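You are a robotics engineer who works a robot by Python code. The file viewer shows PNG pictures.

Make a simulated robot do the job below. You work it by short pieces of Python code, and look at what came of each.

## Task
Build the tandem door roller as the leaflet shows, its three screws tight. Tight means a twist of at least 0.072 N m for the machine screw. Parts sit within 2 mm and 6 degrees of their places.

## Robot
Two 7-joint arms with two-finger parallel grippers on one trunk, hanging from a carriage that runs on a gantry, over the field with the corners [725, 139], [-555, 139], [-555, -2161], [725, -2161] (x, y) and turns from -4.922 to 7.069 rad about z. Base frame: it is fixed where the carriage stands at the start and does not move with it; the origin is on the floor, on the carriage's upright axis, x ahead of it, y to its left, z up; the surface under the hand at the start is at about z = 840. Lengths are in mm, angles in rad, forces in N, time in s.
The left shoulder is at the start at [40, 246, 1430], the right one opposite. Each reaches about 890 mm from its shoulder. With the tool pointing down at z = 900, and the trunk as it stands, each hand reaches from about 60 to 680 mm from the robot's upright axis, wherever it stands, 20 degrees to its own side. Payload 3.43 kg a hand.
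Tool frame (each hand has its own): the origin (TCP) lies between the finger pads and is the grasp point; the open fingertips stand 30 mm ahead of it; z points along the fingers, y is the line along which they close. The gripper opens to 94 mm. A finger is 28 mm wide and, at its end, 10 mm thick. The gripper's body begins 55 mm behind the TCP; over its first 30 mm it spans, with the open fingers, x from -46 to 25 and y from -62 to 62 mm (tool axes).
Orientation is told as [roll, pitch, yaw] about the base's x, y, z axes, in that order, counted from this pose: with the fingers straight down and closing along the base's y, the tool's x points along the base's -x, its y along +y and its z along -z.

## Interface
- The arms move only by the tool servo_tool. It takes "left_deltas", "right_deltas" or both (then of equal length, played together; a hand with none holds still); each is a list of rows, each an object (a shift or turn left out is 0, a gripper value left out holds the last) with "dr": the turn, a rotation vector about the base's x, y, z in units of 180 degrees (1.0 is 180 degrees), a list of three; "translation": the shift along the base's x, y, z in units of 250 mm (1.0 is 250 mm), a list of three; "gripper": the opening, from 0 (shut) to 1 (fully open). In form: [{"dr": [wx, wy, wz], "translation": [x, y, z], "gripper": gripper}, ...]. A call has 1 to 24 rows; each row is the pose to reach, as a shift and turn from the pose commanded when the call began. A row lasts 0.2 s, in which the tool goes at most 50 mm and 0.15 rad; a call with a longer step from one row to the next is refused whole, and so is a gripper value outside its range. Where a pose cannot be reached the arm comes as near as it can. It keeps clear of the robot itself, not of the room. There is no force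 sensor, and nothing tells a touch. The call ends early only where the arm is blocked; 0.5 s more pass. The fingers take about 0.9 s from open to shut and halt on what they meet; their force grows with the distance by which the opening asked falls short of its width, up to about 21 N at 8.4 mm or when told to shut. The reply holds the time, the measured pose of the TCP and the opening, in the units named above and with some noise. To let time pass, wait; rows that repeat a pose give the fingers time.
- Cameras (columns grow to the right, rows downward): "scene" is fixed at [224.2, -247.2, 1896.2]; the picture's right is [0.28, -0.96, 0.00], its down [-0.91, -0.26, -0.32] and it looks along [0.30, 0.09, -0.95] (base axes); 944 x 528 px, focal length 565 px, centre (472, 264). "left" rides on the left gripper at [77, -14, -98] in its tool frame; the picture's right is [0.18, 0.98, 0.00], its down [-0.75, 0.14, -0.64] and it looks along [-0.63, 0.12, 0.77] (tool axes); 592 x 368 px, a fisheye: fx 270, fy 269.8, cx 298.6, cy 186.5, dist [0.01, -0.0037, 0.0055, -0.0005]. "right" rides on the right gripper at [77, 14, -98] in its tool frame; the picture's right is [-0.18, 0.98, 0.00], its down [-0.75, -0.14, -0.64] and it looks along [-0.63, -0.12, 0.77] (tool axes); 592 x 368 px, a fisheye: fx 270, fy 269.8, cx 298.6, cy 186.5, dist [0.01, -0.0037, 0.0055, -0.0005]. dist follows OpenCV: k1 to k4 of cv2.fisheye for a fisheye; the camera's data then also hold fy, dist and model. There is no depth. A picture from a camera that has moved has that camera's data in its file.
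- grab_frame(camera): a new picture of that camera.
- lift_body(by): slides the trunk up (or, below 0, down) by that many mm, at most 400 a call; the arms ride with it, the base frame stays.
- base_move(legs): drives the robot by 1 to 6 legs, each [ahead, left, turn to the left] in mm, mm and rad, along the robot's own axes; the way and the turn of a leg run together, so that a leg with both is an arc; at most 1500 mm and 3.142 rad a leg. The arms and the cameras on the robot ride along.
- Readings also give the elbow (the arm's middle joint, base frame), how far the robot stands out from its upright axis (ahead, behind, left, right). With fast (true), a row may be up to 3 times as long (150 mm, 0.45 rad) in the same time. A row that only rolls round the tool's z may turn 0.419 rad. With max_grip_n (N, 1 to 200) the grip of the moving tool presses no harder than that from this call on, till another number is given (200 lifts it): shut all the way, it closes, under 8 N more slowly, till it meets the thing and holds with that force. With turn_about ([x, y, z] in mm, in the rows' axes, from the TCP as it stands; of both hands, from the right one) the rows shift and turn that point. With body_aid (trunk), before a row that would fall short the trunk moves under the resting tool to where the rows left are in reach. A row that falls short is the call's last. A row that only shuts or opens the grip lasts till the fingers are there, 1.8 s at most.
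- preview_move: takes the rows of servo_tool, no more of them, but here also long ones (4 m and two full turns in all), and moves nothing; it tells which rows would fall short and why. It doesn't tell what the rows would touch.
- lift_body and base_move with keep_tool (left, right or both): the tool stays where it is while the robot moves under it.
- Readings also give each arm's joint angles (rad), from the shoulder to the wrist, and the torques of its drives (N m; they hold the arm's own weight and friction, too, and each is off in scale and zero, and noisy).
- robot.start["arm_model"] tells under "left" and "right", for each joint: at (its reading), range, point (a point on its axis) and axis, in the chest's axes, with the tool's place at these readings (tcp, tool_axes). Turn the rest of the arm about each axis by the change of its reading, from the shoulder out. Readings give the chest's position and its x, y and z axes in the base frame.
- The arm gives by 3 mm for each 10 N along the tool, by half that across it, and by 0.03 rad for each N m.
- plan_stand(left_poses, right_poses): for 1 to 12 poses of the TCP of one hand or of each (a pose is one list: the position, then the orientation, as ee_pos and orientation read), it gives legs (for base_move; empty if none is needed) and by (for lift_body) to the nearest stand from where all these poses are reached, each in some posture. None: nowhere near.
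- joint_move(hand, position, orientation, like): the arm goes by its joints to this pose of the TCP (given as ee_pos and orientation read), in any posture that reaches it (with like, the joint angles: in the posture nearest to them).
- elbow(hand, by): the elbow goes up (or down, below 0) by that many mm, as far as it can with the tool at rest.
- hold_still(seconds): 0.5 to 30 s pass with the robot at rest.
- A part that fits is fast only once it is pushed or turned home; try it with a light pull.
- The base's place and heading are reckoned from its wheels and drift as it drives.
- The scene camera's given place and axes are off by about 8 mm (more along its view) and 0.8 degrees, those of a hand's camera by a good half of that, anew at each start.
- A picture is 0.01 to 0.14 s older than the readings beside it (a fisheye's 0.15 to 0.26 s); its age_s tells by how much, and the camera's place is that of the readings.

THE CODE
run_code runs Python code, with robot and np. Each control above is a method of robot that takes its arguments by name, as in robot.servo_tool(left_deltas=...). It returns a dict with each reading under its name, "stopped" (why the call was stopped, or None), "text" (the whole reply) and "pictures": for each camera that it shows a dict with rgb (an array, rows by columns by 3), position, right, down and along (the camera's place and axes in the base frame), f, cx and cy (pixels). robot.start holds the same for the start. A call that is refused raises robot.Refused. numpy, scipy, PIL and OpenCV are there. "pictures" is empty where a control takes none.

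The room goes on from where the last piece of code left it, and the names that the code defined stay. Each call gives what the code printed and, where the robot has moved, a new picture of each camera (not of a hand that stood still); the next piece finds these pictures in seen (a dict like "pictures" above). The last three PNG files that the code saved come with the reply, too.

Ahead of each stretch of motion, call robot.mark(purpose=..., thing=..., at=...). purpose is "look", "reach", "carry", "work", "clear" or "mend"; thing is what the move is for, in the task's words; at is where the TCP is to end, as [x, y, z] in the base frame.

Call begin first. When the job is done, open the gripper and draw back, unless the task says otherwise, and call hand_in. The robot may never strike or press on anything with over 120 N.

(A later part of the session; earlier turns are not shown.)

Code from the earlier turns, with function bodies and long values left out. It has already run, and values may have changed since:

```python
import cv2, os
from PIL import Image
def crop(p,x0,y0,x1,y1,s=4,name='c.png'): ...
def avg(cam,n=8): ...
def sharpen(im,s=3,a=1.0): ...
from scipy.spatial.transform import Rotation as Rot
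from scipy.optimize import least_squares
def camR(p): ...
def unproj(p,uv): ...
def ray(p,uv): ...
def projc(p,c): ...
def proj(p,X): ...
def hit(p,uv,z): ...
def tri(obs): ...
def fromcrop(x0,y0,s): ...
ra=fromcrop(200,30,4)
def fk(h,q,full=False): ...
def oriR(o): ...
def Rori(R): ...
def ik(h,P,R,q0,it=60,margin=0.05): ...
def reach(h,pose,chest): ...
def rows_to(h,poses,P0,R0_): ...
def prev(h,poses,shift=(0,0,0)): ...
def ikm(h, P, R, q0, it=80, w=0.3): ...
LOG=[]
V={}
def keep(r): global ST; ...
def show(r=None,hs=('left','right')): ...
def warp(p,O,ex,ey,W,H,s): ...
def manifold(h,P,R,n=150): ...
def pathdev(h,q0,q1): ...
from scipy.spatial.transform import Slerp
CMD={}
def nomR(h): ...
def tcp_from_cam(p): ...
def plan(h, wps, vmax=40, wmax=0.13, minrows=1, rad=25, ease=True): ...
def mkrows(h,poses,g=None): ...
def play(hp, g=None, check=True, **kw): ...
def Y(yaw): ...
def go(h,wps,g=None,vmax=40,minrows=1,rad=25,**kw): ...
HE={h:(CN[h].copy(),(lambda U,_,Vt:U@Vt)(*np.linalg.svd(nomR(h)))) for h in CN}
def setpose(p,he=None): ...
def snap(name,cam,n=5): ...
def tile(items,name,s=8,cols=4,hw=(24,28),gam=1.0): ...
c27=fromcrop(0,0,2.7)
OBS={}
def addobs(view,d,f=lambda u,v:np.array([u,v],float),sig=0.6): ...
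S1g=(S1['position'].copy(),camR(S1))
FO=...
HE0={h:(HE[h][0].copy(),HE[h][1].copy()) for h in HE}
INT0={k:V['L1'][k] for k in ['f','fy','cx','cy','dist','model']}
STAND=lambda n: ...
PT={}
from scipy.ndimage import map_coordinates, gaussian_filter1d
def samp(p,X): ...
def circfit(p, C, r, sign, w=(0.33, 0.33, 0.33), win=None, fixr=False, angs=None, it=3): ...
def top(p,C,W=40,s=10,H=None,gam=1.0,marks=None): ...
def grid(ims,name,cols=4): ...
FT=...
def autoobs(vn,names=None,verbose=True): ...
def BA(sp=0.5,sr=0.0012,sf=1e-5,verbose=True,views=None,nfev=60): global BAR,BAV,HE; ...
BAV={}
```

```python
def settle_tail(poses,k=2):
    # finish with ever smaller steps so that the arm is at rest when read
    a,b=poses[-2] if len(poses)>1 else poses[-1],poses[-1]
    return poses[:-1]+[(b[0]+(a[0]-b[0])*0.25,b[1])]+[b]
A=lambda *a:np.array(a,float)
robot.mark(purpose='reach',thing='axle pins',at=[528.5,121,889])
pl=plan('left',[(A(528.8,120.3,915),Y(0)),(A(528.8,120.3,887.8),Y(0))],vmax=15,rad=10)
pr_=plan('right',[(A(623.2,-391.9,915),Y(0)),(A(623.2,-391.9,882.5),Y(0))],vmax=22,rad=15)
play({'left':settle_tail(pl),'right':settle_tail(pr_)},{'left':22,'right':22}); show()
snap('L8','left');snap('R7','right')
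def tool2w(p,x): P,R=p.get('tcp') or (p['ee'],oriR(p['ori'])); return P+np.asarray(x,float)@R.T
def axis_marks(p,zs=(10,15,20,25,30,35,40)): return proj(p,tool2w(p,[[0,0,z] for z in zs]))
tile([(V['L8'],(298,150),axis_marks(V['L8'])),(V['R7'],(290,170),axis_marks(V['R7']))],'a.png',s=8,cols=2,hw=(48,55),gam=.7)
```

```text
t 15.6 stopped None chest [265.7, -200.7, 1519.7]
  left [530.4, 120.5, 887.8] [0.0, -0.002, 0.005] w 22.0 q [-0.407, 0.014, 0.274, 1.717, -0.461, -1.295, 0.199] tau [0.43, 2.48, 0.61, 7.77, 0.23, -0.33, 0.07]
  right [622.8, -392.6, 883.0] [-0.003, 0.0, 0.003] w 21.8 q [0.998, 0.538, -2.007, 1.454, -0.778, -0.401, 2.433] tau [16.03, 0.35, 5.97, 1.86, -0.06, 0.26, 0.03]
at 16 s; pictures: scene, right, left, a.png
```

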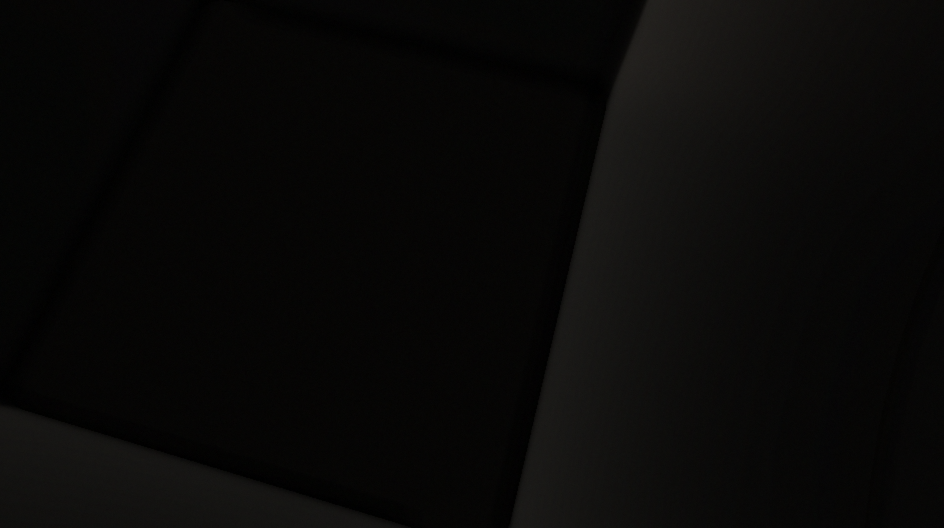

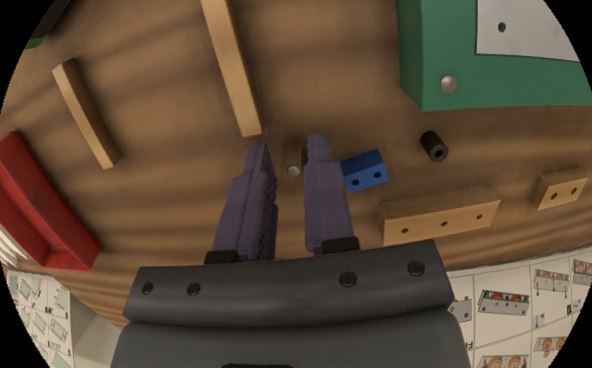

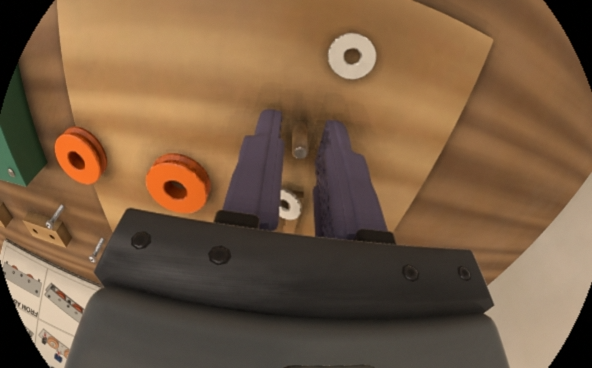

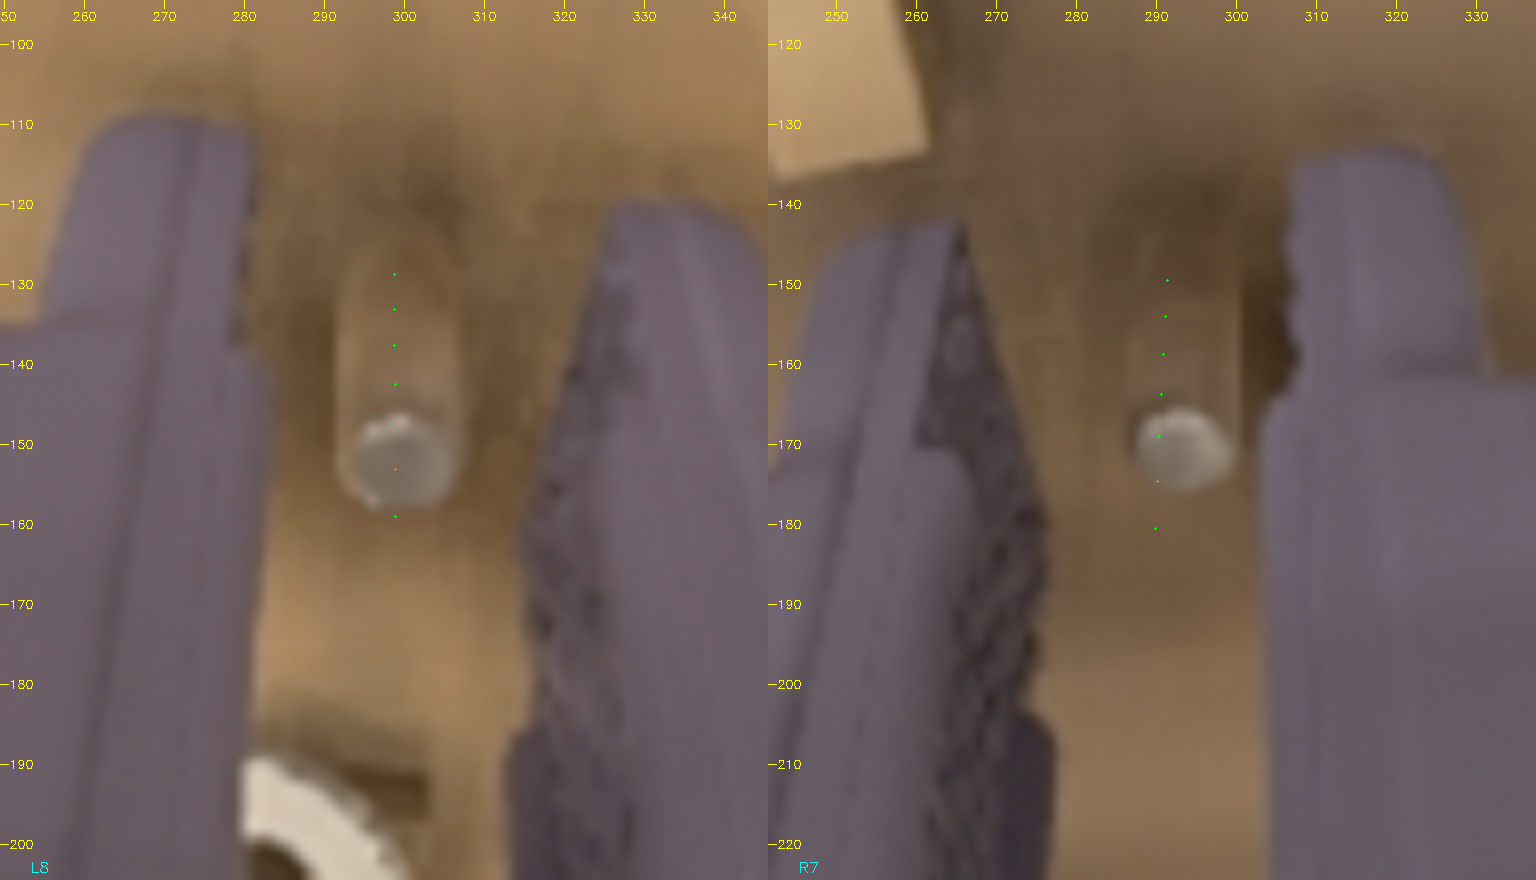

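```python
FO+=[('left',22.0,-1,1,(281.0,110.6),.4),('left',22.0,1,1,(326.3,119.4),.4),('right',21.8,-1,1,(265.7,141.8),.4),('right',21.8,1,1,(306.3,134.6),.4)]
FT.update(wash2=(12,-1),wash3=(12,-1),wash4=(12,-1),aL=(3.9,1),aR=(3.9,1),b2a=(3.9,1),b2b=(3.9,1),cov_a1=(3.9,1),cov_a2=(3.9,1))
for vn in ['L1','L2','L5','L6','L7','L8','R7']: autoobs(vn)
addobs('L8',dict(axle1=(299.4,152.3)),sig=.3); addobs('R7',dict(axle2=(293.6,170.8)),sig=.3)
c=circfit(V['L8'],PT['wheelA'],8,1,w=(1,0,0)); print(c['C'],c['r'],c['mad'])
BA(verbose=['L6','L7','L8','R5','R6','R7'])
def intool(p,X): P,R=p['tcp']; return (np.asarray(X)-P)@R
print(PT['axle1'],intool(V['L8'],PT['axle1']),V['L8']['tcp'][0]); print(PT['axle2'],intool(V['R7'],PT['axle2']),V['R7']['tcp'][0])
print({k:PT[k] for k in ['wash2','wash3','wash4','aL','aR','hM']})
```

```text
L1 ['hL r1.96 d0.1', 'b2a r3.74 d0.1', 'b2b r3.67 d0.1', 'b3a r2.26 d0.1', 'b3b r2.31 d0.2', 'b3c r2.53 d0.1', 'cov_a1 r3.64 d0.0', 'cov_a2 r3.80 d0.2', 'cov_h2 r3.24 d0.1', 'wash3 r12.02 d0.2', 'wash4 r12.19 d0.3']
L2 ['cov_a1 r3.94 d0.1', 'cov_a2 r3.60 d0.2', 'cov_h1 r2.38 d0.1', 'cov_h2 r2.51 d0.1', 'cov_m r2.25 d0.0', 'wash3 r12.11 d0.1', 'wash4 r12.17 d0.2']
L5 ['aL r3.70 d0.0', 'hL r1.89 d0.0', 'b2a r3.56 d0.0', 'b2b r3.57 d0.1', 'wash2 r11.93 d0.6']
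L6 ['aL r3.62 d0.0', 'hL r1.98 d0.2', 'b2a r3.72 d0.1', 'b2b r3.78 d0.2', 'wash2 r11.96 d0.7']
L7 ['hL r2.03 d0.1', 'b2a r3.70 d0.1', 'b2b r3.65 d0.1', 'wash2 r11.90 d0.2']
L8 []
R7 ['hR r2.37 d2.3', 'b2a r4.09 d1.0', 'b2b r4.02 d0.8', 'b3a r2.48 d1.5', 'b3b r2.53 d1.8', 'b3c r2.59 d1.5']
[570.02 -32.08 858.67] 8.016899032948881 0.19268692039780938
L6 6 rms 0.06 d [-0.27  0.37 -0.08  0.06 -0.01  0.11] []
L7 12 rms 0.13 d [ 0.35 -0.33 -0.12  0.   -0.12  0.15] []
L8 1 rms 0.08 d [-0.53  0.32 -0.3   0.01  0.01 -0.  ] []
R5 14 rms 0.08 d [ 0.44  0.42  0.54  0.94  0.25 -1.16] []
R6 19 rms 0.21 d [-0.33 -0.07 -0.68 -0.15 -0.19  0.41] []
R7 7 rms 0.07 d [ 0.13 -0.42  0.16 -0.13  0.04  0.16] []
it 2 HE L [-6.56 -0.19  3.96 -2.88  2.18 -1.78] [0.45 0.3  0.69 0.61 0.56 0.36]
HE R [ 6.93  6.5  -0.17  0.23 -0.49 -0.03] [0.47 0.28 0.72 0.47 0.48 0.35]
finger [ 1.47  0.61  0.09 -0.1 ] Roff [ 1.17 -0.09 -0.14] intr [-0. -0. -0.  0. -0. -0.]
[528.27 120.79 874.07] [ 1.63 -0.01 13.43] [529.87 120.82 887.5 ]
[ 623.92 -391.36  865.44] [ 0.17  1.8  17.57] [ 624.1  -393.1   883.02]
{'wash2': array([481.96, 137.49, 850.76]), 'wash3': array([680.13, 152.75, 841.97]), 'wash4': array([743.98, 139.79, 841.74]), 'aL': array([ 535.6 , -174.96,  873.09]), 'aR': array([ 535.67, -247.02,  873.05]), 'hM': array([ 530.66, -211.12,  873.17])}
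at 16 s; pictures: none, as the robot has not moved
```

```python
robot.mark(purpose='reach',thing='axle pins',at=[623.2,-390.3,882.5])
Pr=CMD['right'][0]+A(0,1.7,0)
play({'left':[CMD['left']]*3,'right':[(Pr,Y(0))]*3},{'left':[22,22,0],'right':[22,22,0]}); show()
snap('L9','left');snap('R8','right')
for n in ['L9','R8']: V[n]['tcp']=(V[n]['ee'],oriR(V[n]['ori']))
tile([(V['L9'],(298,150),axis_marks(V['L9'])),(V['R8'],(290,170),axis_marks(V['R8']))],'a.png',s=8,cols=2,hw=(48,55),gam=.7)
```

```text
t 17.0 stopped None chest [265.7, -200.6, 1519.7]
  left [530.3, 120.5, 887.8] [-0.002, -0.002, 0.005] w 6.6 q [-0.408, 0.014, 0.274, 1.717, -0.463, -1.295, 0.199] tau [0.94, 3.07, 0.53, 7.64, 0.28, -0.3, 0.11]
  right [623.1, -391.3, 883.4] [-0.003, 0.0, 0.003] w 6.4 q [0.997, 0.532, -2.005, 1.45, -0.78, -0.403, 2.435] tau [15.91, 1.13, 5.35, 2.0, 0.0, 0.12, 0.08]
at 17 s; pictures: scene, right, left, a.png
```

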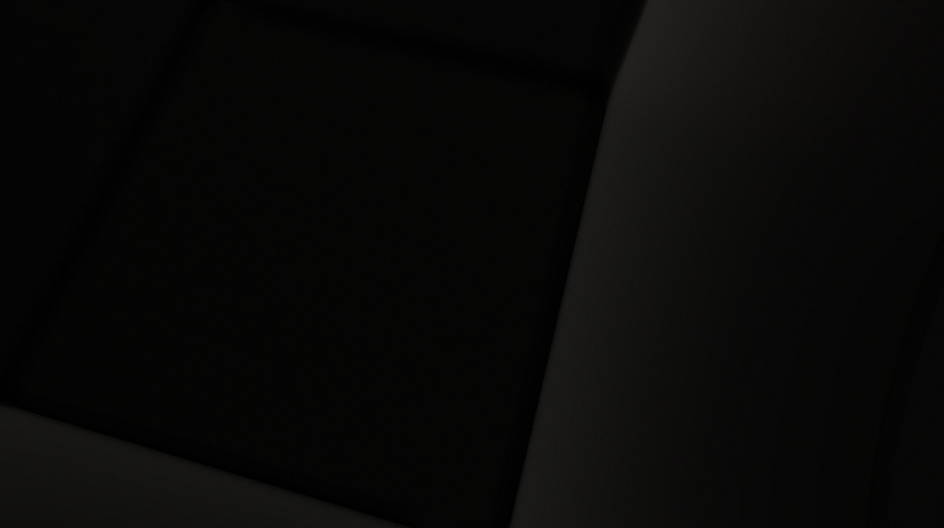

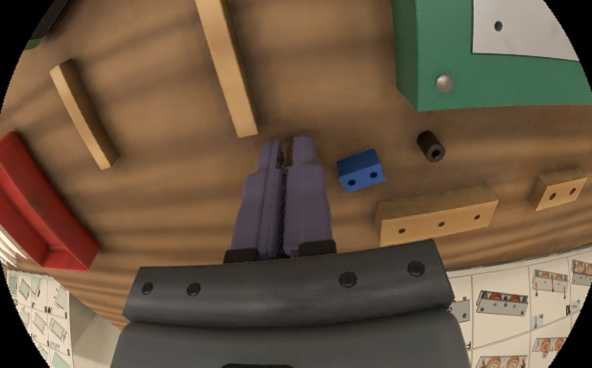

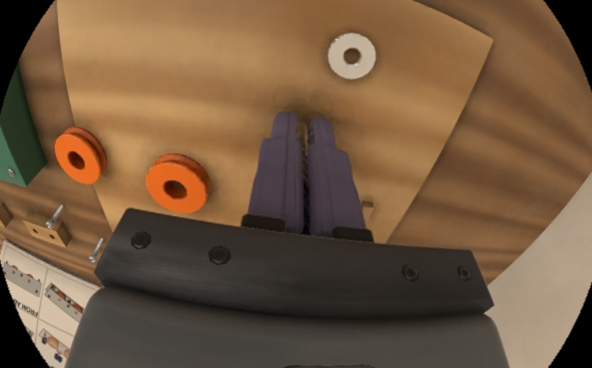

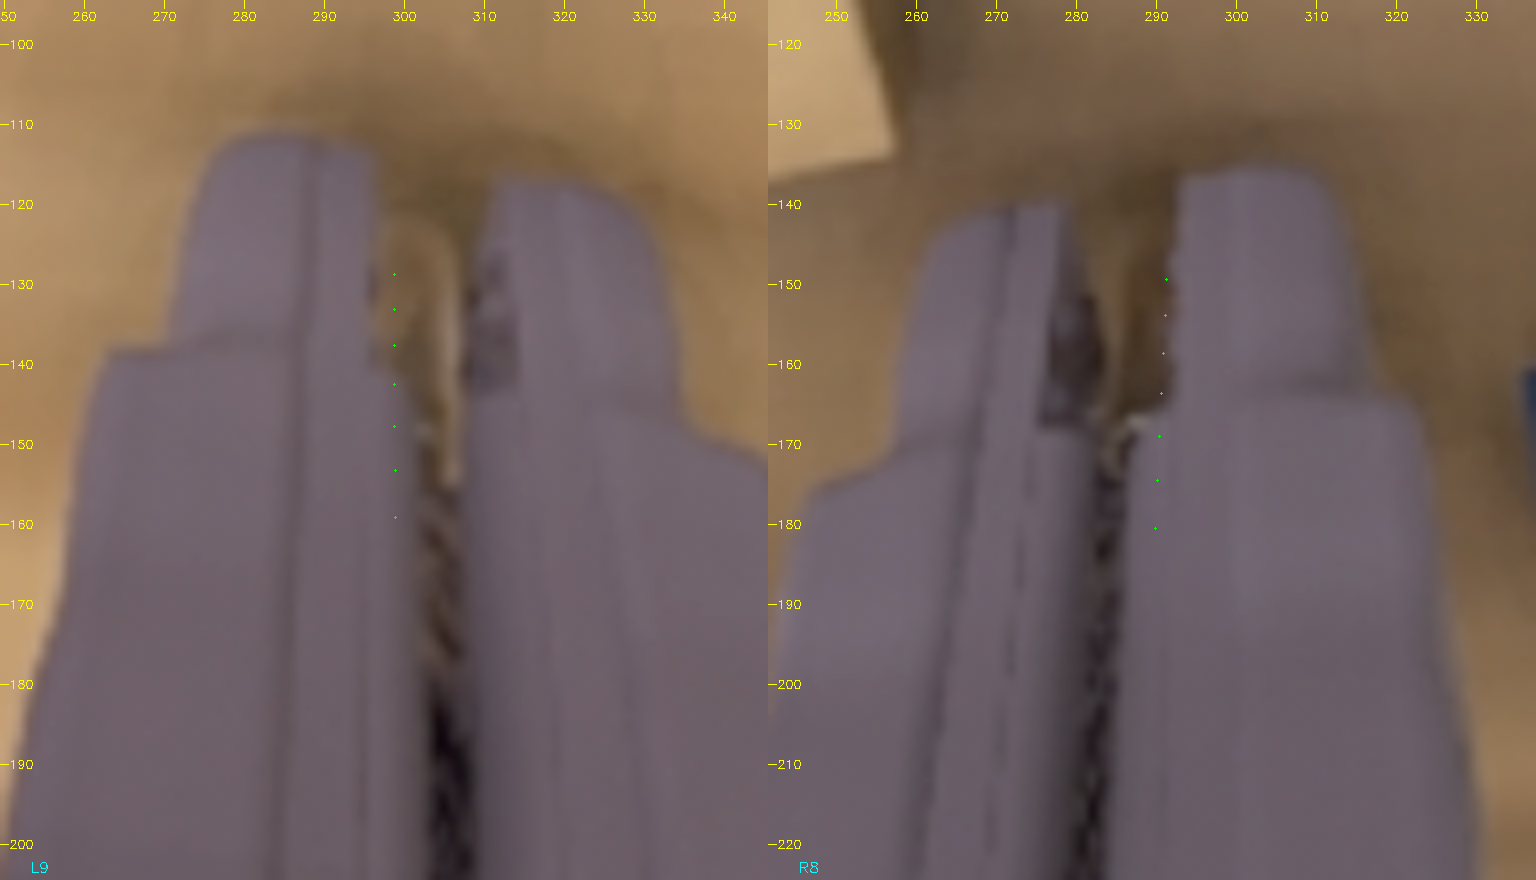

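```python
OFF={'left':A(1.6,0,40.8),'right':A(0.4,0,43.4)}
def tcp_for(h,X,R=None):
    R=CMD[h][1] if R is None else R; return np.asarray(X,float)-R@OFF[h]
ZP=873.1
T=tcp_for('left',[*PT['aL'][:2],ZP+6]); print(T)
robot.mark(purpose='carry',thing='axle pin',at=[float(x) for x in T])
pl=plan('left',[(A(528.8,120.3,948),Y(0)),(A(T[0],T[1],948),Y(0)),(T,Y(0))],rad=28)
pr_=plan('right',[(A(623.2,-390.2,940),Y(0)),(A(560,-350,945),Y(0))],vmax=20,rad=28)
play({'left':settle_tail(pl),'right':settle_tail(pr_)}); show()
snap('L10','left');snap('R9','right')
crop(V['L10'],0,0,592,260,2.7,'a.png');crop(V['R9'],300,0,592,200,5,'b.png')
```

```text
[ 537.2  -174.96  919.9 ]
t 19.8 stopped None chest [265.7, -200.6, 1519.8]
  left [537.2, -173.8, 918.3] [-0.002, 0.0, 0.005] w 6.6 q [-0.136, 0.145, -0.745, 1.651, -0.098, -1.45, 0.853] tau [3.89, -3.45, -0.29, 8.25, 0.31, -0.22, 0.07]
  right [560.7, -350.3, 945.3] [-0.003, 0.0, 0.003] w 6.4 q [1.025, 0.569, -1.965, 1.787, -0.96, -0.586, 2.697] tau [14.57, 1.25, 5.88, 3.29, 0.02, 0.17, 0.02]
at 20 s; pictures: scene, right, left, a.png, b.png
```

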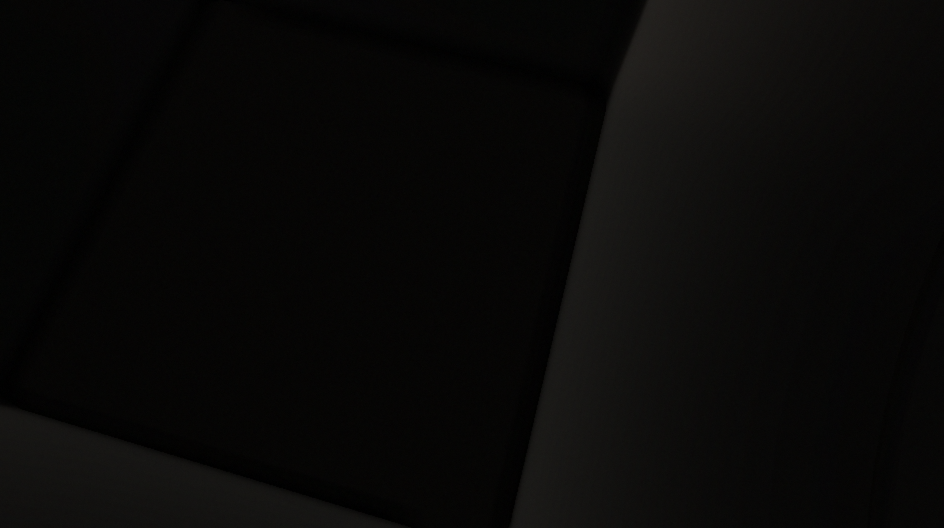

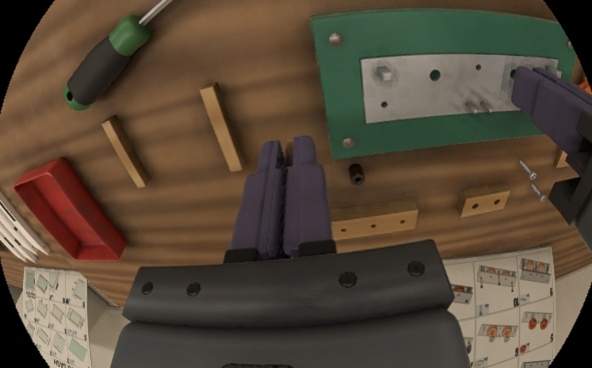

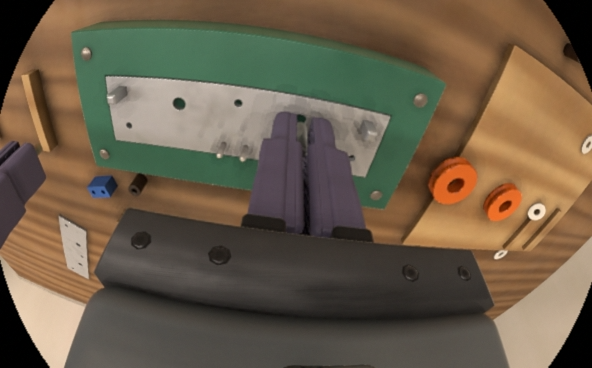

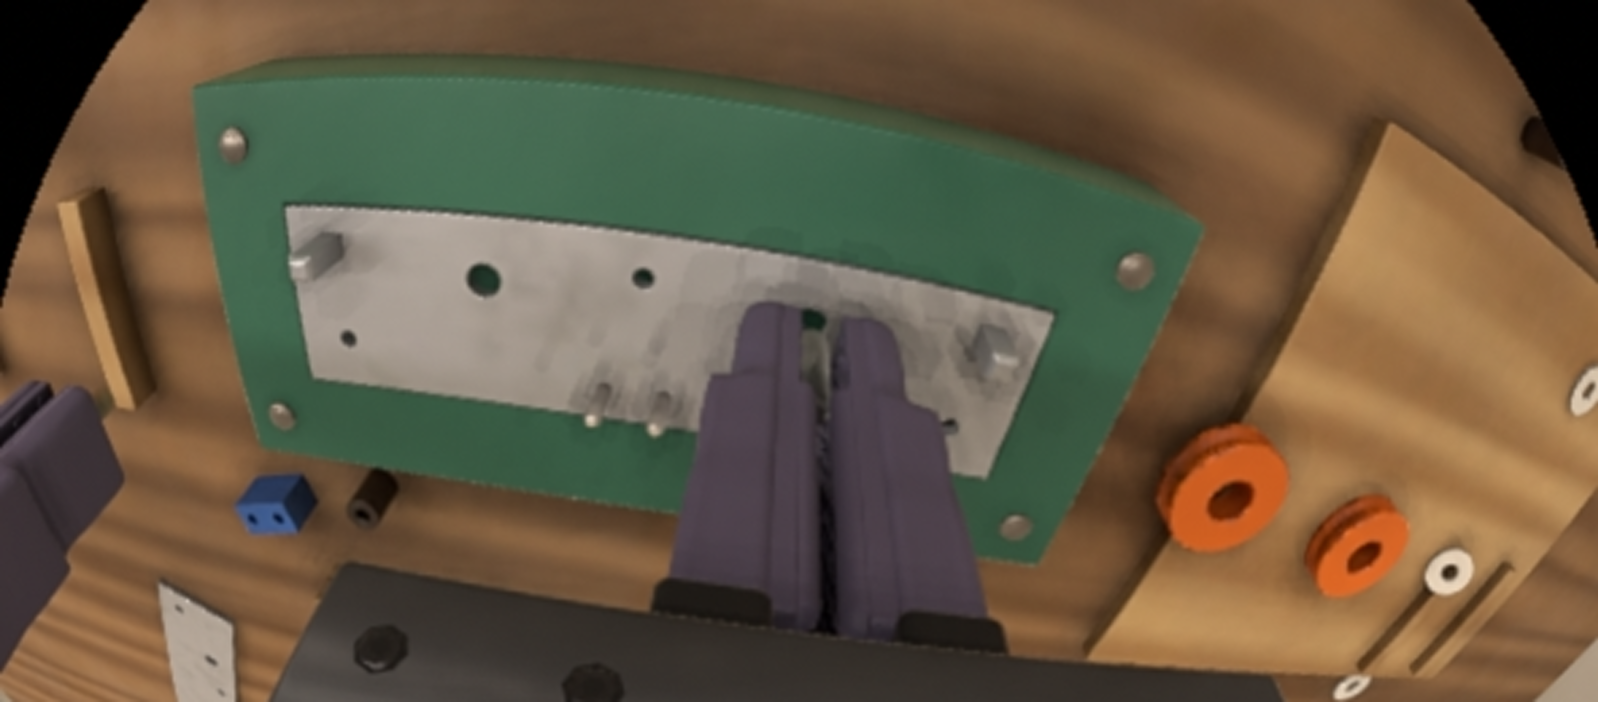

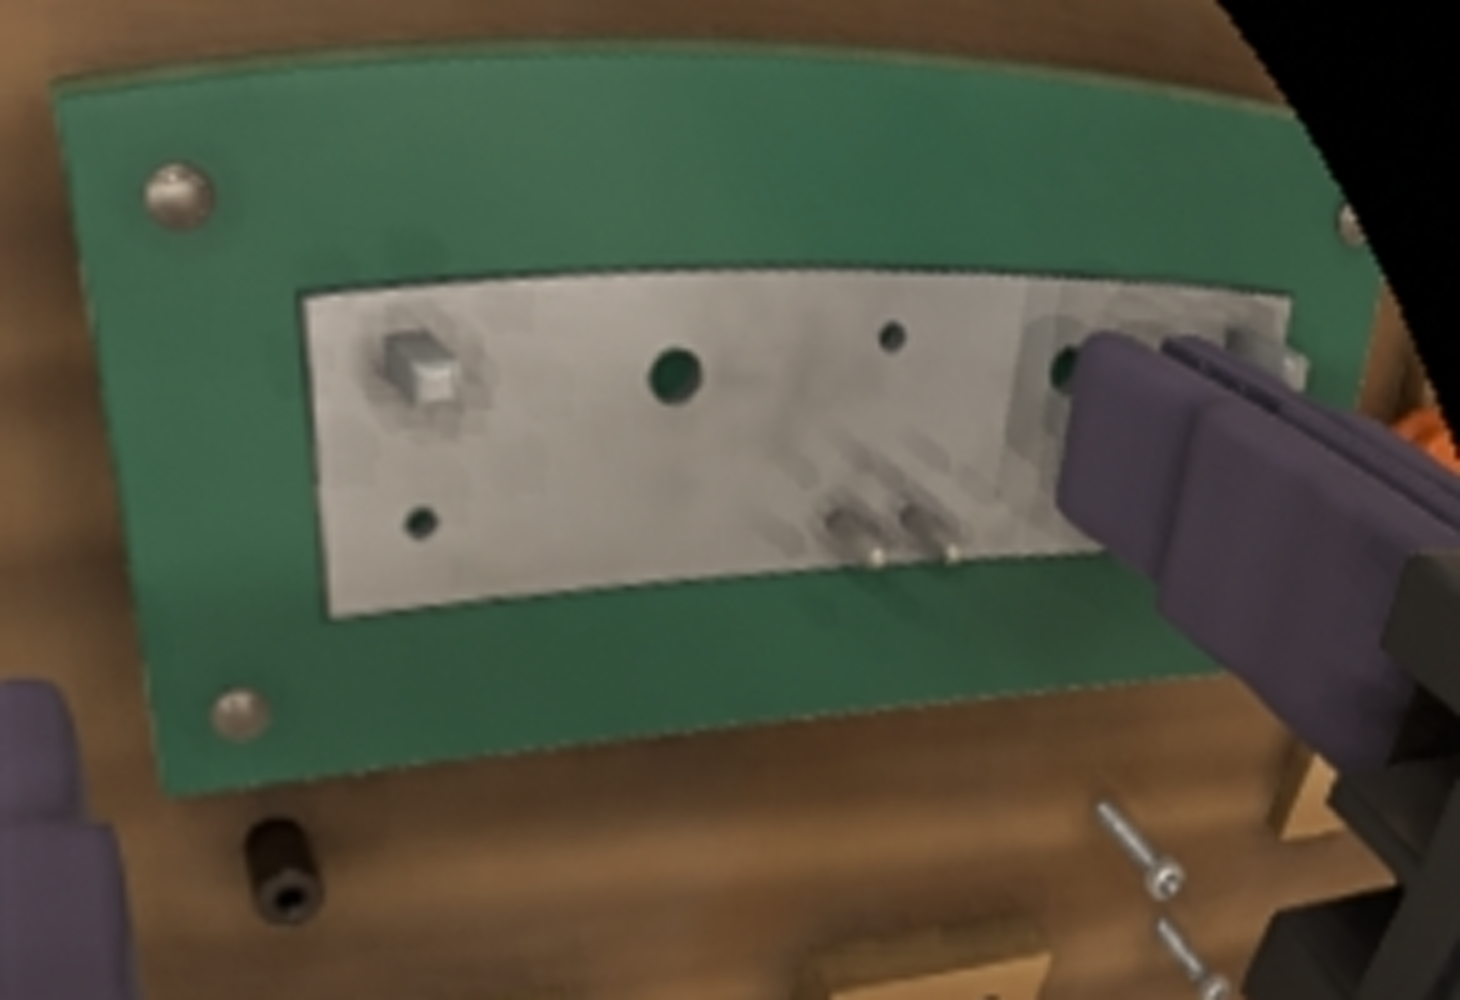

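```python
GRN=(-1,1,0)
FT.update(jigBL=(4.0,1,GRN),jigBR=(4.0,1,GRN),jigFL=(4.0,1,GRN),jigFR=(4.0,1,GRN))
def autoobs(vn,names=None,verbose=True,dmax=2.5,win=None):
    p=V[vn]; out=[]
    for n in names or FT:
        r,sg=FT[n][:2]; w=FT[n][2] if len(FT[n])>2 else (.33,.33,.33); uv=proj(p,PT[n])
        if not(6<uv[0]<p['rgb'].shape[1]-6 and 4<uv[1]<235) or np.hypot(uv[0]-p['cx'],uv[1]-p['cy'])>288: continue
        c=circfit(p,PT[n],r,sg,w=w,win=win)
        if c is None: continue
        d=np.linalg.norm(c['C']-PT[n])/c['px']
        if c['inl']>.8 and abs(c['r']-r)<max(.4,.5*c['px']) and d<dmax and c['mad']<.17:
            OBS[(vn,n)]=(proj(p,c['C']),0.2 if n[:3]!='jig' else .3); out.append('%s r%.2f d%.1f'%(n,c['r'],d))
    if verbose: print(vn,out)
def pnp(vn,sp=1.0,sr=0.002,verbose=True):
    p=V[vn]; ks=[k for k in OBS if k[0]==vn and k[1] in PT]
    t,Rc=HE[p['cam']]; RO=oriR(p['ori']); P0=p['ee']+(BAR[34:37] if p['cam']=='right' else 0)
    def pose(x): R=cv2.Rodrigues(x[3:]/300)[0]@RO; return P0+x[:3],R
    x=np.zeros(6); rms=np.nan
    if ks:
        X=np.array([PT[k[1]] for k in ks]); uv=np.array([OBS[k][0] for k in ks]); sg=np.array([OBS[k][1] for k in ks])
        def f(x):
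            P,R=pose(x); return np.r_[((projc(p,(X-P-R@t)@(R@Rc))-uv)/sg[:,None]).ravel(),x[:3]/sp,x[3:]/300/sr]
        s=least_squares(f,x,loss='soft_l1',f_scale=2); x=s.x; rms=np.sqrt(((f(x)[:-6]*np.repeat(sg,2))**2).mean())
    P,R=pose(x); p['tcp']=(P,R); p['position']=P+R@t; p['right'],p['down'],p['along']=(R@Rc).T.copy()
    if verbose: print(vn,'n',len(ks),[k[1] for k in ks],'rms %.2f'%rms,'tcp',P,'ori(mrad)',Rori(R)*1000,'d',x[:3])
def locate(vn,verbose=True):
    pnp(vn,verbose=False); autoobs(vn,verbose=False,dmax=4.5,win=2.0); pnp(vn,verbose=False)
    for k in [k for k in OBS if k[0]==vn and k[1] in FT]: OBS.pop(k)
    autoobs(vn,verbose=False,dmax=2); pnp(vn,verbose=verbose)
for vn in ['L10','R9','L9','R8']: locate(vn)
for vn in ['L5','L6','L7','L8','R5','R6','R7','R2','L1']: autoobs(vn,['jigBL','jigBR','jigFL','jigFR','wash2'])
addobs('L10',dict(blue_a=(279,517),blue_b=(252,520),sp2=(362,513),wheelA=(1231,499),wheelB=(1365,555),wash1=(1449,572),boardFR=(1389,122),boardBR=(1086,653)),c27)
BA(verbose=['L7','L8','L9','L10','R6','R7','R8','R9'])
print(intool(V['L8'],PT['axle1']),intool(V['R7'],PT['axle2']),V['R7']['tcp'][0],V['R8']['tcp'][0])
print({k:PT[k] for k in ['aL','aR','hM','hL','hR']})
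print('pin end',tool2w(V['L10'],OFF['left'])-PT['aL'])
def ring(C,r,n=24): a=np.linspace(0,2*np.pi,n,endpoint=False); return np.asarray(C)+r*np.stack([np.cos(a),np.sin(a),0*a],-1)
p=V['L10']; tile([(p,(300,130),proj(p,np.r_[ring(PT['aL'],4),ring(tool2w(p,OFF['left']),3)]))],'a.png',s=16,cols=1,hw=(28,28),gam=.8)
```

```text
L10 n 4 ['aR', 'hR', 'hM', 'cov_h1'] rms 0.04 tcp [ 537.56 -174.66  919.58] ori(mrad) [-2.73 -0.31  3.71] d [ 0.36 -0.86  1.28]
R9 n 10 ['aR', 'hR', 'hM', 'b2a', 'b2b', 'b3a', 'b3b', 'b3c', 'jigBR', 'jigFR'] rms 0.25 tcp [ 560.85 -350.34  945.47] ori(mrad) [-2.47 -0.19  4.68] d [-1.02  0.05  0.31]
L9 n 2 ['b2b', 'wash2'] rms 0.04 tcp [528.79 120.71 888.66] ori(mrad) [-2.59 -2.16  2.87] d [-1.51  0.21  0.86]
R8 n 6 ['hR', 'b2a', 'b2b', 'b3a', 'b3b', 'b3c'] rms 0.07 tcp [ 624.48 -390.74  882.86] ori(mrad) [-3.59 -0.28  3.74] d [ 0.21  0.65 -0.4 ]
L5 ['jigFL r4.44 d0.3', 'wash2 r11.91 d0.1']
L6 ['jigBL r4.53 d0.5', 'wash2 r11.93 d0.1']
L7 ['wash2 r11.85 d0.0']
L8 ['wash2 r11.74 d1.7']
R5 ['jigBL r4.45 d0.3', 'jigBR r4.24 d0.8']
R6 ['jigBR r4.37 d1.0', 'jigFR r4.39 d0.6']
R7 []
R2 ['jigBL r4.18 d0.2', 'jigBR r4.26 d0.3', 'jigFR r4.18 d0.1']
L1 ['jigBL r4.34 d0.5']
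L10 12 rms 0.29 d [ 0.51 -0.48  0.78  0.07 -0.23 -0.32] []
L7 12 rms 0.14 d [ 0.73 -0.19 -0.56  0.1  -0.08  0.29] []
L8 2 rms 0.09 d [-0.74  0.32 -0.03 -0.02  0.04  0.07] []
L9 2 rms 0.1 d [-0.75  0.32  0.35 -0.06  0.01 -0.5 ] []
R6 19 rms 0.15 d [-0.16 -0.16 -0.72 -0.16 -0.2   0.33] []
R7 7 rms 0.06 d [ 0.31 -0.62  0.21 -0.08  0.07  0.06] []
R8 6 rms 0.05 d [ 0.35  0.4  -0.3  -0.1   0.02  0.1 ] []
R9 10 rms 0.07 d [-0.72  0.11  0.15  0.04 -0.11  0.29] []
it 4 HE L [-6.26 -0.28  4.   -3.49  2.13 -1.35] [0.43 0.25 0.69 0.51 0.45 0.32]
HE R [ 7.03  6.58 -0.07 -0.04 -0.62  0.1 ] [0.47 0.25 0.71 0.42 0.41 0.32]
finger [ 1.49  0.62  0.1  -0.11] Roff [ 0.93  0.42 -0.66] intr [ 0.  0. -0.  0. -0. -0.]
[ 1.23  0.06 13.93] [ 0.17  1.82 17.59] [ 624.04 -392.8   882.55] [ 624.39 -390.49  882.44]
{'aL': array([ 535.7 , -174.64,  872.53]), 'aR': array([ 535.78, -246.65,  872.46]), 'hM': array([ 530.78, -210.73,  872.6 ]), 'hL': array([ 554.7 , -136.69,  872.55]), 'hR': array([ 554.71, -284.62,  872.37])}
pin end [0.44 0.28 5.74]
at 20 s; pictures: a.png
```

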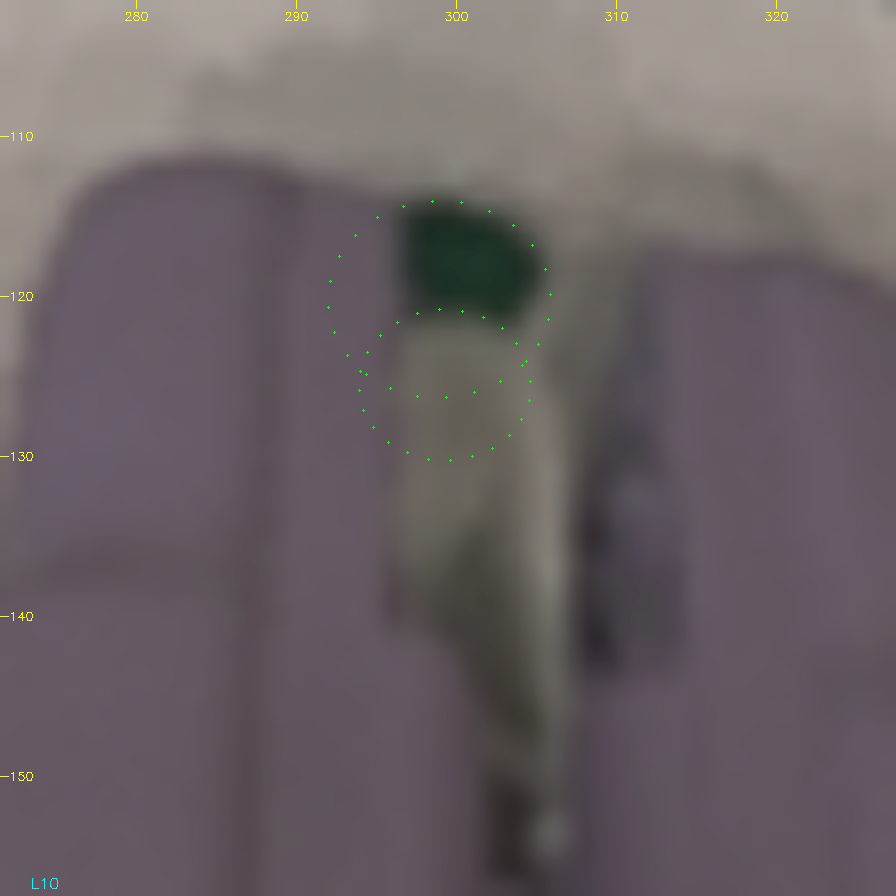

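```python
FT.update(jigBL=(4.4,1,GRN),jigBR=(4.4,1,GRN),jigFL=(4.4,1,GRN),jigFR=(4.4,1,GRN))
OFF['left']=A(1.25,0,40.8); ZP=872.5
def line(h,d,n=3,R=None):
    P0,R0_=CMD[h]; R=R0_ if R is None else R; d=np.asarray(d,float)
    fr={1:[1],2:[.75,1],3:[.55,.9,1],4:[.4,.75,.93,1]}.get(n) or list(np.linspace(0,1,n+1)[1:])
    sl=Slerp([0,1],Rot.from_matrix([R0_,R]))
    return [(P0+d*f,sl(f).as_matrix()) for f in fr]
NV={'left':10,'right':9}
def look(h,loc=True,n=4):
    NV[h]+=1; vn=h[0].upper()+str(NV[h]); p=snap(vn,h,n)
    if loc: locate(vn)
    else: pnp(vn,verbose=False)
    return p
e=tool2w(V['L10'],OFF['left'])-PT['aL']; print(e)
robot.mark(purpose='carry',thing='axle pin',at=[536.9,-174.6,914])
play({'left':line('left',[-e[0],-e[1],-4.8])}); show(hs=['left'])
p=look('left'); print('pin end',tool2w(p,OFF['left'])-PT['aL'])
tile([(p,(300,130),proj(p,np.r_[ring(PT['aL'],4),ring(tool2w(p,OFF['left']),3)]))],'a.png',s=16,cols=1,hw=(28,28),gam=.8)
```

```text
[0.79 0.28 5.75]
t 20.6 stopped None chest [265.7, -200.6, 1519.8]
  left [536.6, -175.1, 914.4] [-0.002, -0.002, 0.005] w 6.6 q [-0.134, 0.145, -0.747, 1.639, -0.098, -1.438, 0.853] tau [3.89, -3.83, -0.45, 8.13, 0.31, -0.22, 0.1]
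L11 n 8 ['aR', 'hL', 'hR', 'hM', 'jigBL', 'jigBR', 'jigFL', 'jigFR'] rms 0.15 tcp [ 537.59 -174.23  915.12] ori(mrad) [-2.33 -2.35  4.14] d [0.99 0.87 0.72]
pin end [0.74 0.31 1.78]
at 21 s; pictures: scene, left, a.png
```

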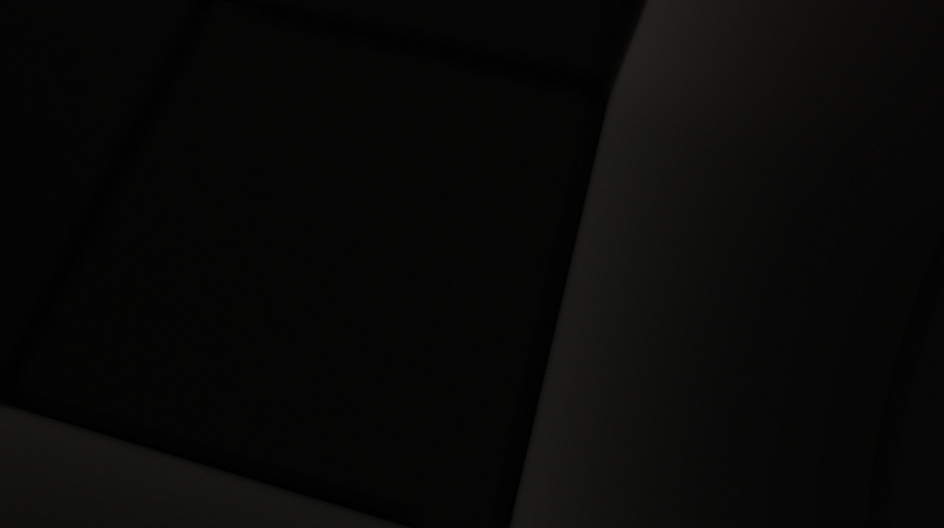

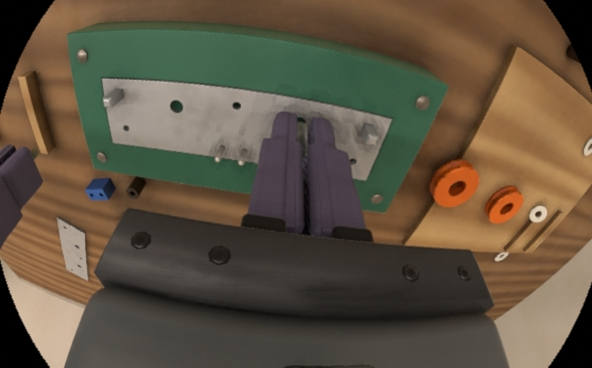

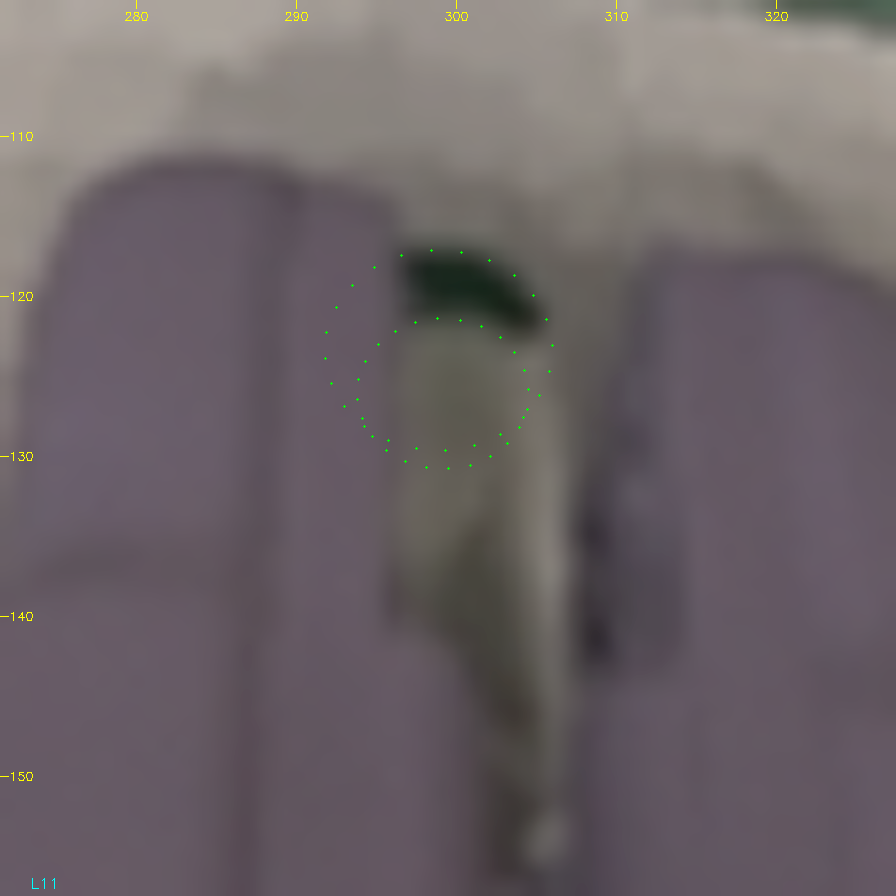

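```python
robot.mark(purpose='work',thing='axle pin',at=[536.9,-174.6,909])
P0=CMD['left'][0]; R=CMD['left'][1]
play({'left':[(P0+A(-.8,-.35,-.6),R),(P0+A(-.8,-.35,-2.2),R),(P0+A(-.8,-.35,-4.5),R),(P0+A(-.8,-.35,-6.3),R)]}); show(hs=['left'])
p=look('left'); print('pin end',tool2w(p,OFF['left'])-PT['aL'],'cmd',CMD['left'][0])
tile([(p,(300,130),proj(p,np.r_[ring(PT['aL'],4),ring(tool2w(p,OFF['left']),3)]))],'a.png',s=16,cols=1,hw=(28,28),gam=.8)
```

```text
t 21.7 stopped None chest [265.9, -200.6, 1519.8]
  left [535.4, -175.4, 910.6] [0.0, -0.004, 0.005] w 6.6 q [-0.131, 0.147, -0.756, 1.627, -0.091, -1.426, 0.857] tau [3.15, -3.69, -0.63, 7.18, 0.19, -0.24, 0.09]
L12 n 6 ['aR', 'hL', 'hR', 'hM', 'cov_h1', 'jigFR'] rms 0.11 tcp [ 536.61 -174.72  910.96] ori(mrad) [-1.18 -2.99  3.29] d [1.21 0.68 0.36]
pin end [-0.22 -0.13 -2.38] cmd [ 535.61 -175.59  908.8 ]
at 22 s; pictures: scene, left, a.png
```

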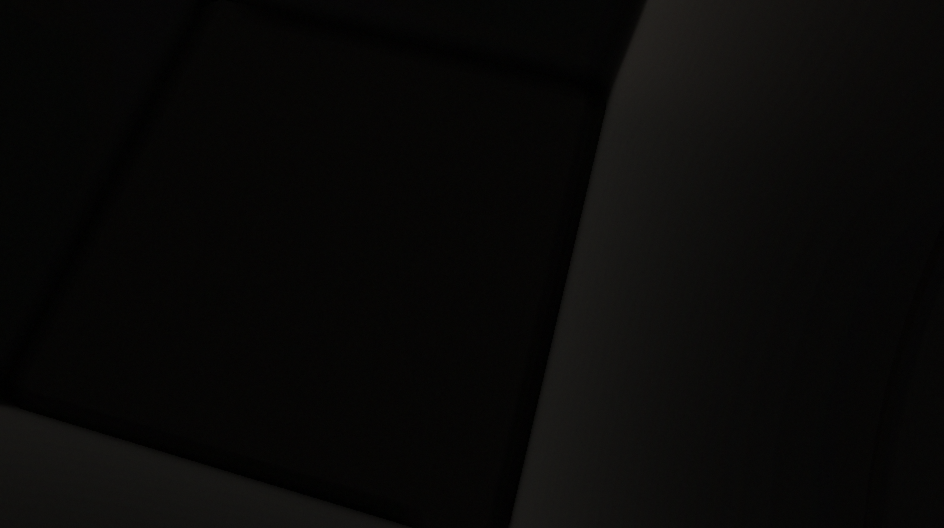

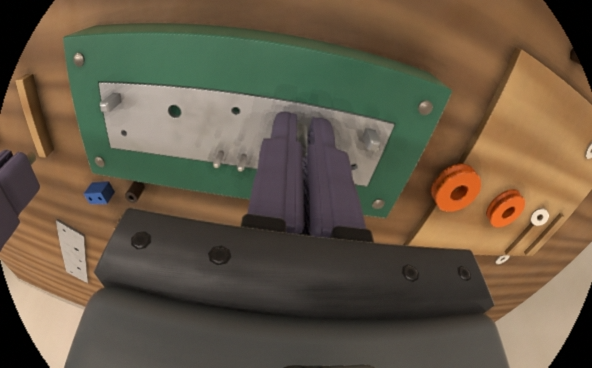

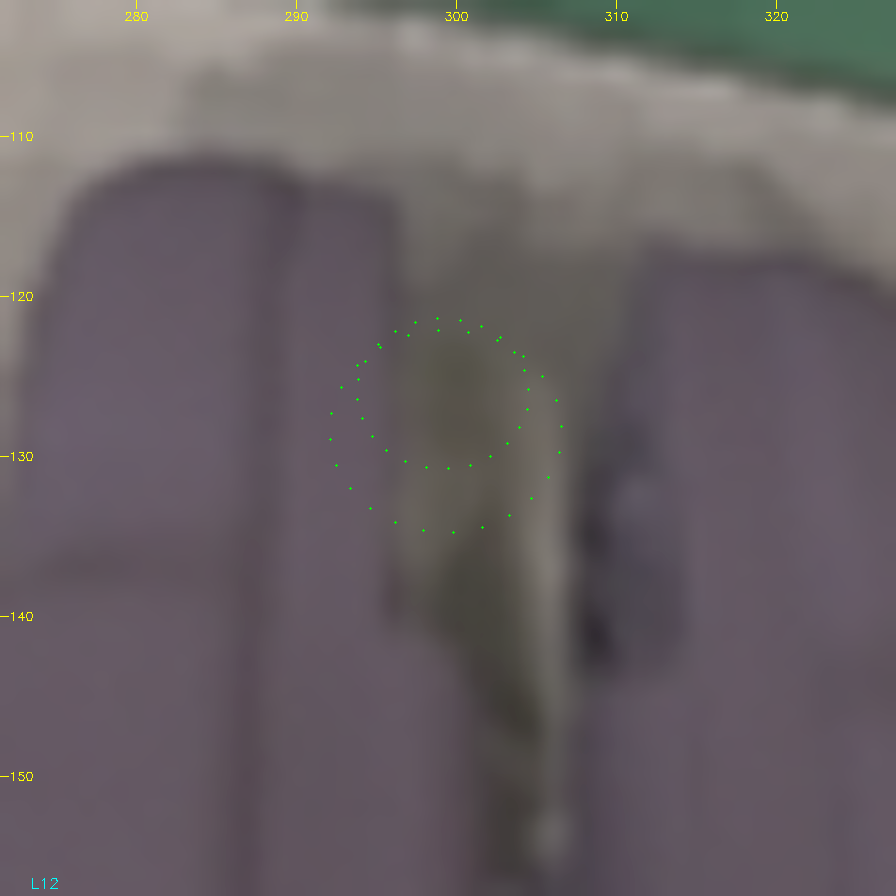

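```python
play({'left':line('left',[0,0,-4.5],3)}); show(hs=['left'])
p=look('left'); print('pin end',tool2w(p,OFF['left'])-PT['aL'],'cmd',CMD['left'][0])
tile([(V['L11'],(300,138)),(p,(300,138))],'a.png',s=14,cols=2,hw=(28,32),gam=.8)
```

```text
t 22.5 stopped None chest [266.0, -201.3, 1520.0]
  left [535.6, -175.4, 910.2] [0.0, 0.0, 0.003] w 6.6 q [-0.131, 0.143, -0.752, 1.621, -0.093, -1.426, 0.855] tau [2.16, -2.0, -0.27, 4.26, 0.33, 0.39, 0.1]
L13 n 7 ['aR', 'hL', 'hR', 'hM', 'cov_h1', 'jigFL', 'jigFR'] rms 0.27 tcp [ 536.39 -174.93  910.02] ori(mrad) [-0.19 -0.34  3.93] d [ 0.79  0.47 -0.18]
pin end [-0.55 -0.3  -3.31] cmd [ 535.61 -175.59  904.3 ]
at 23 s; pictures: scene, a.png
```

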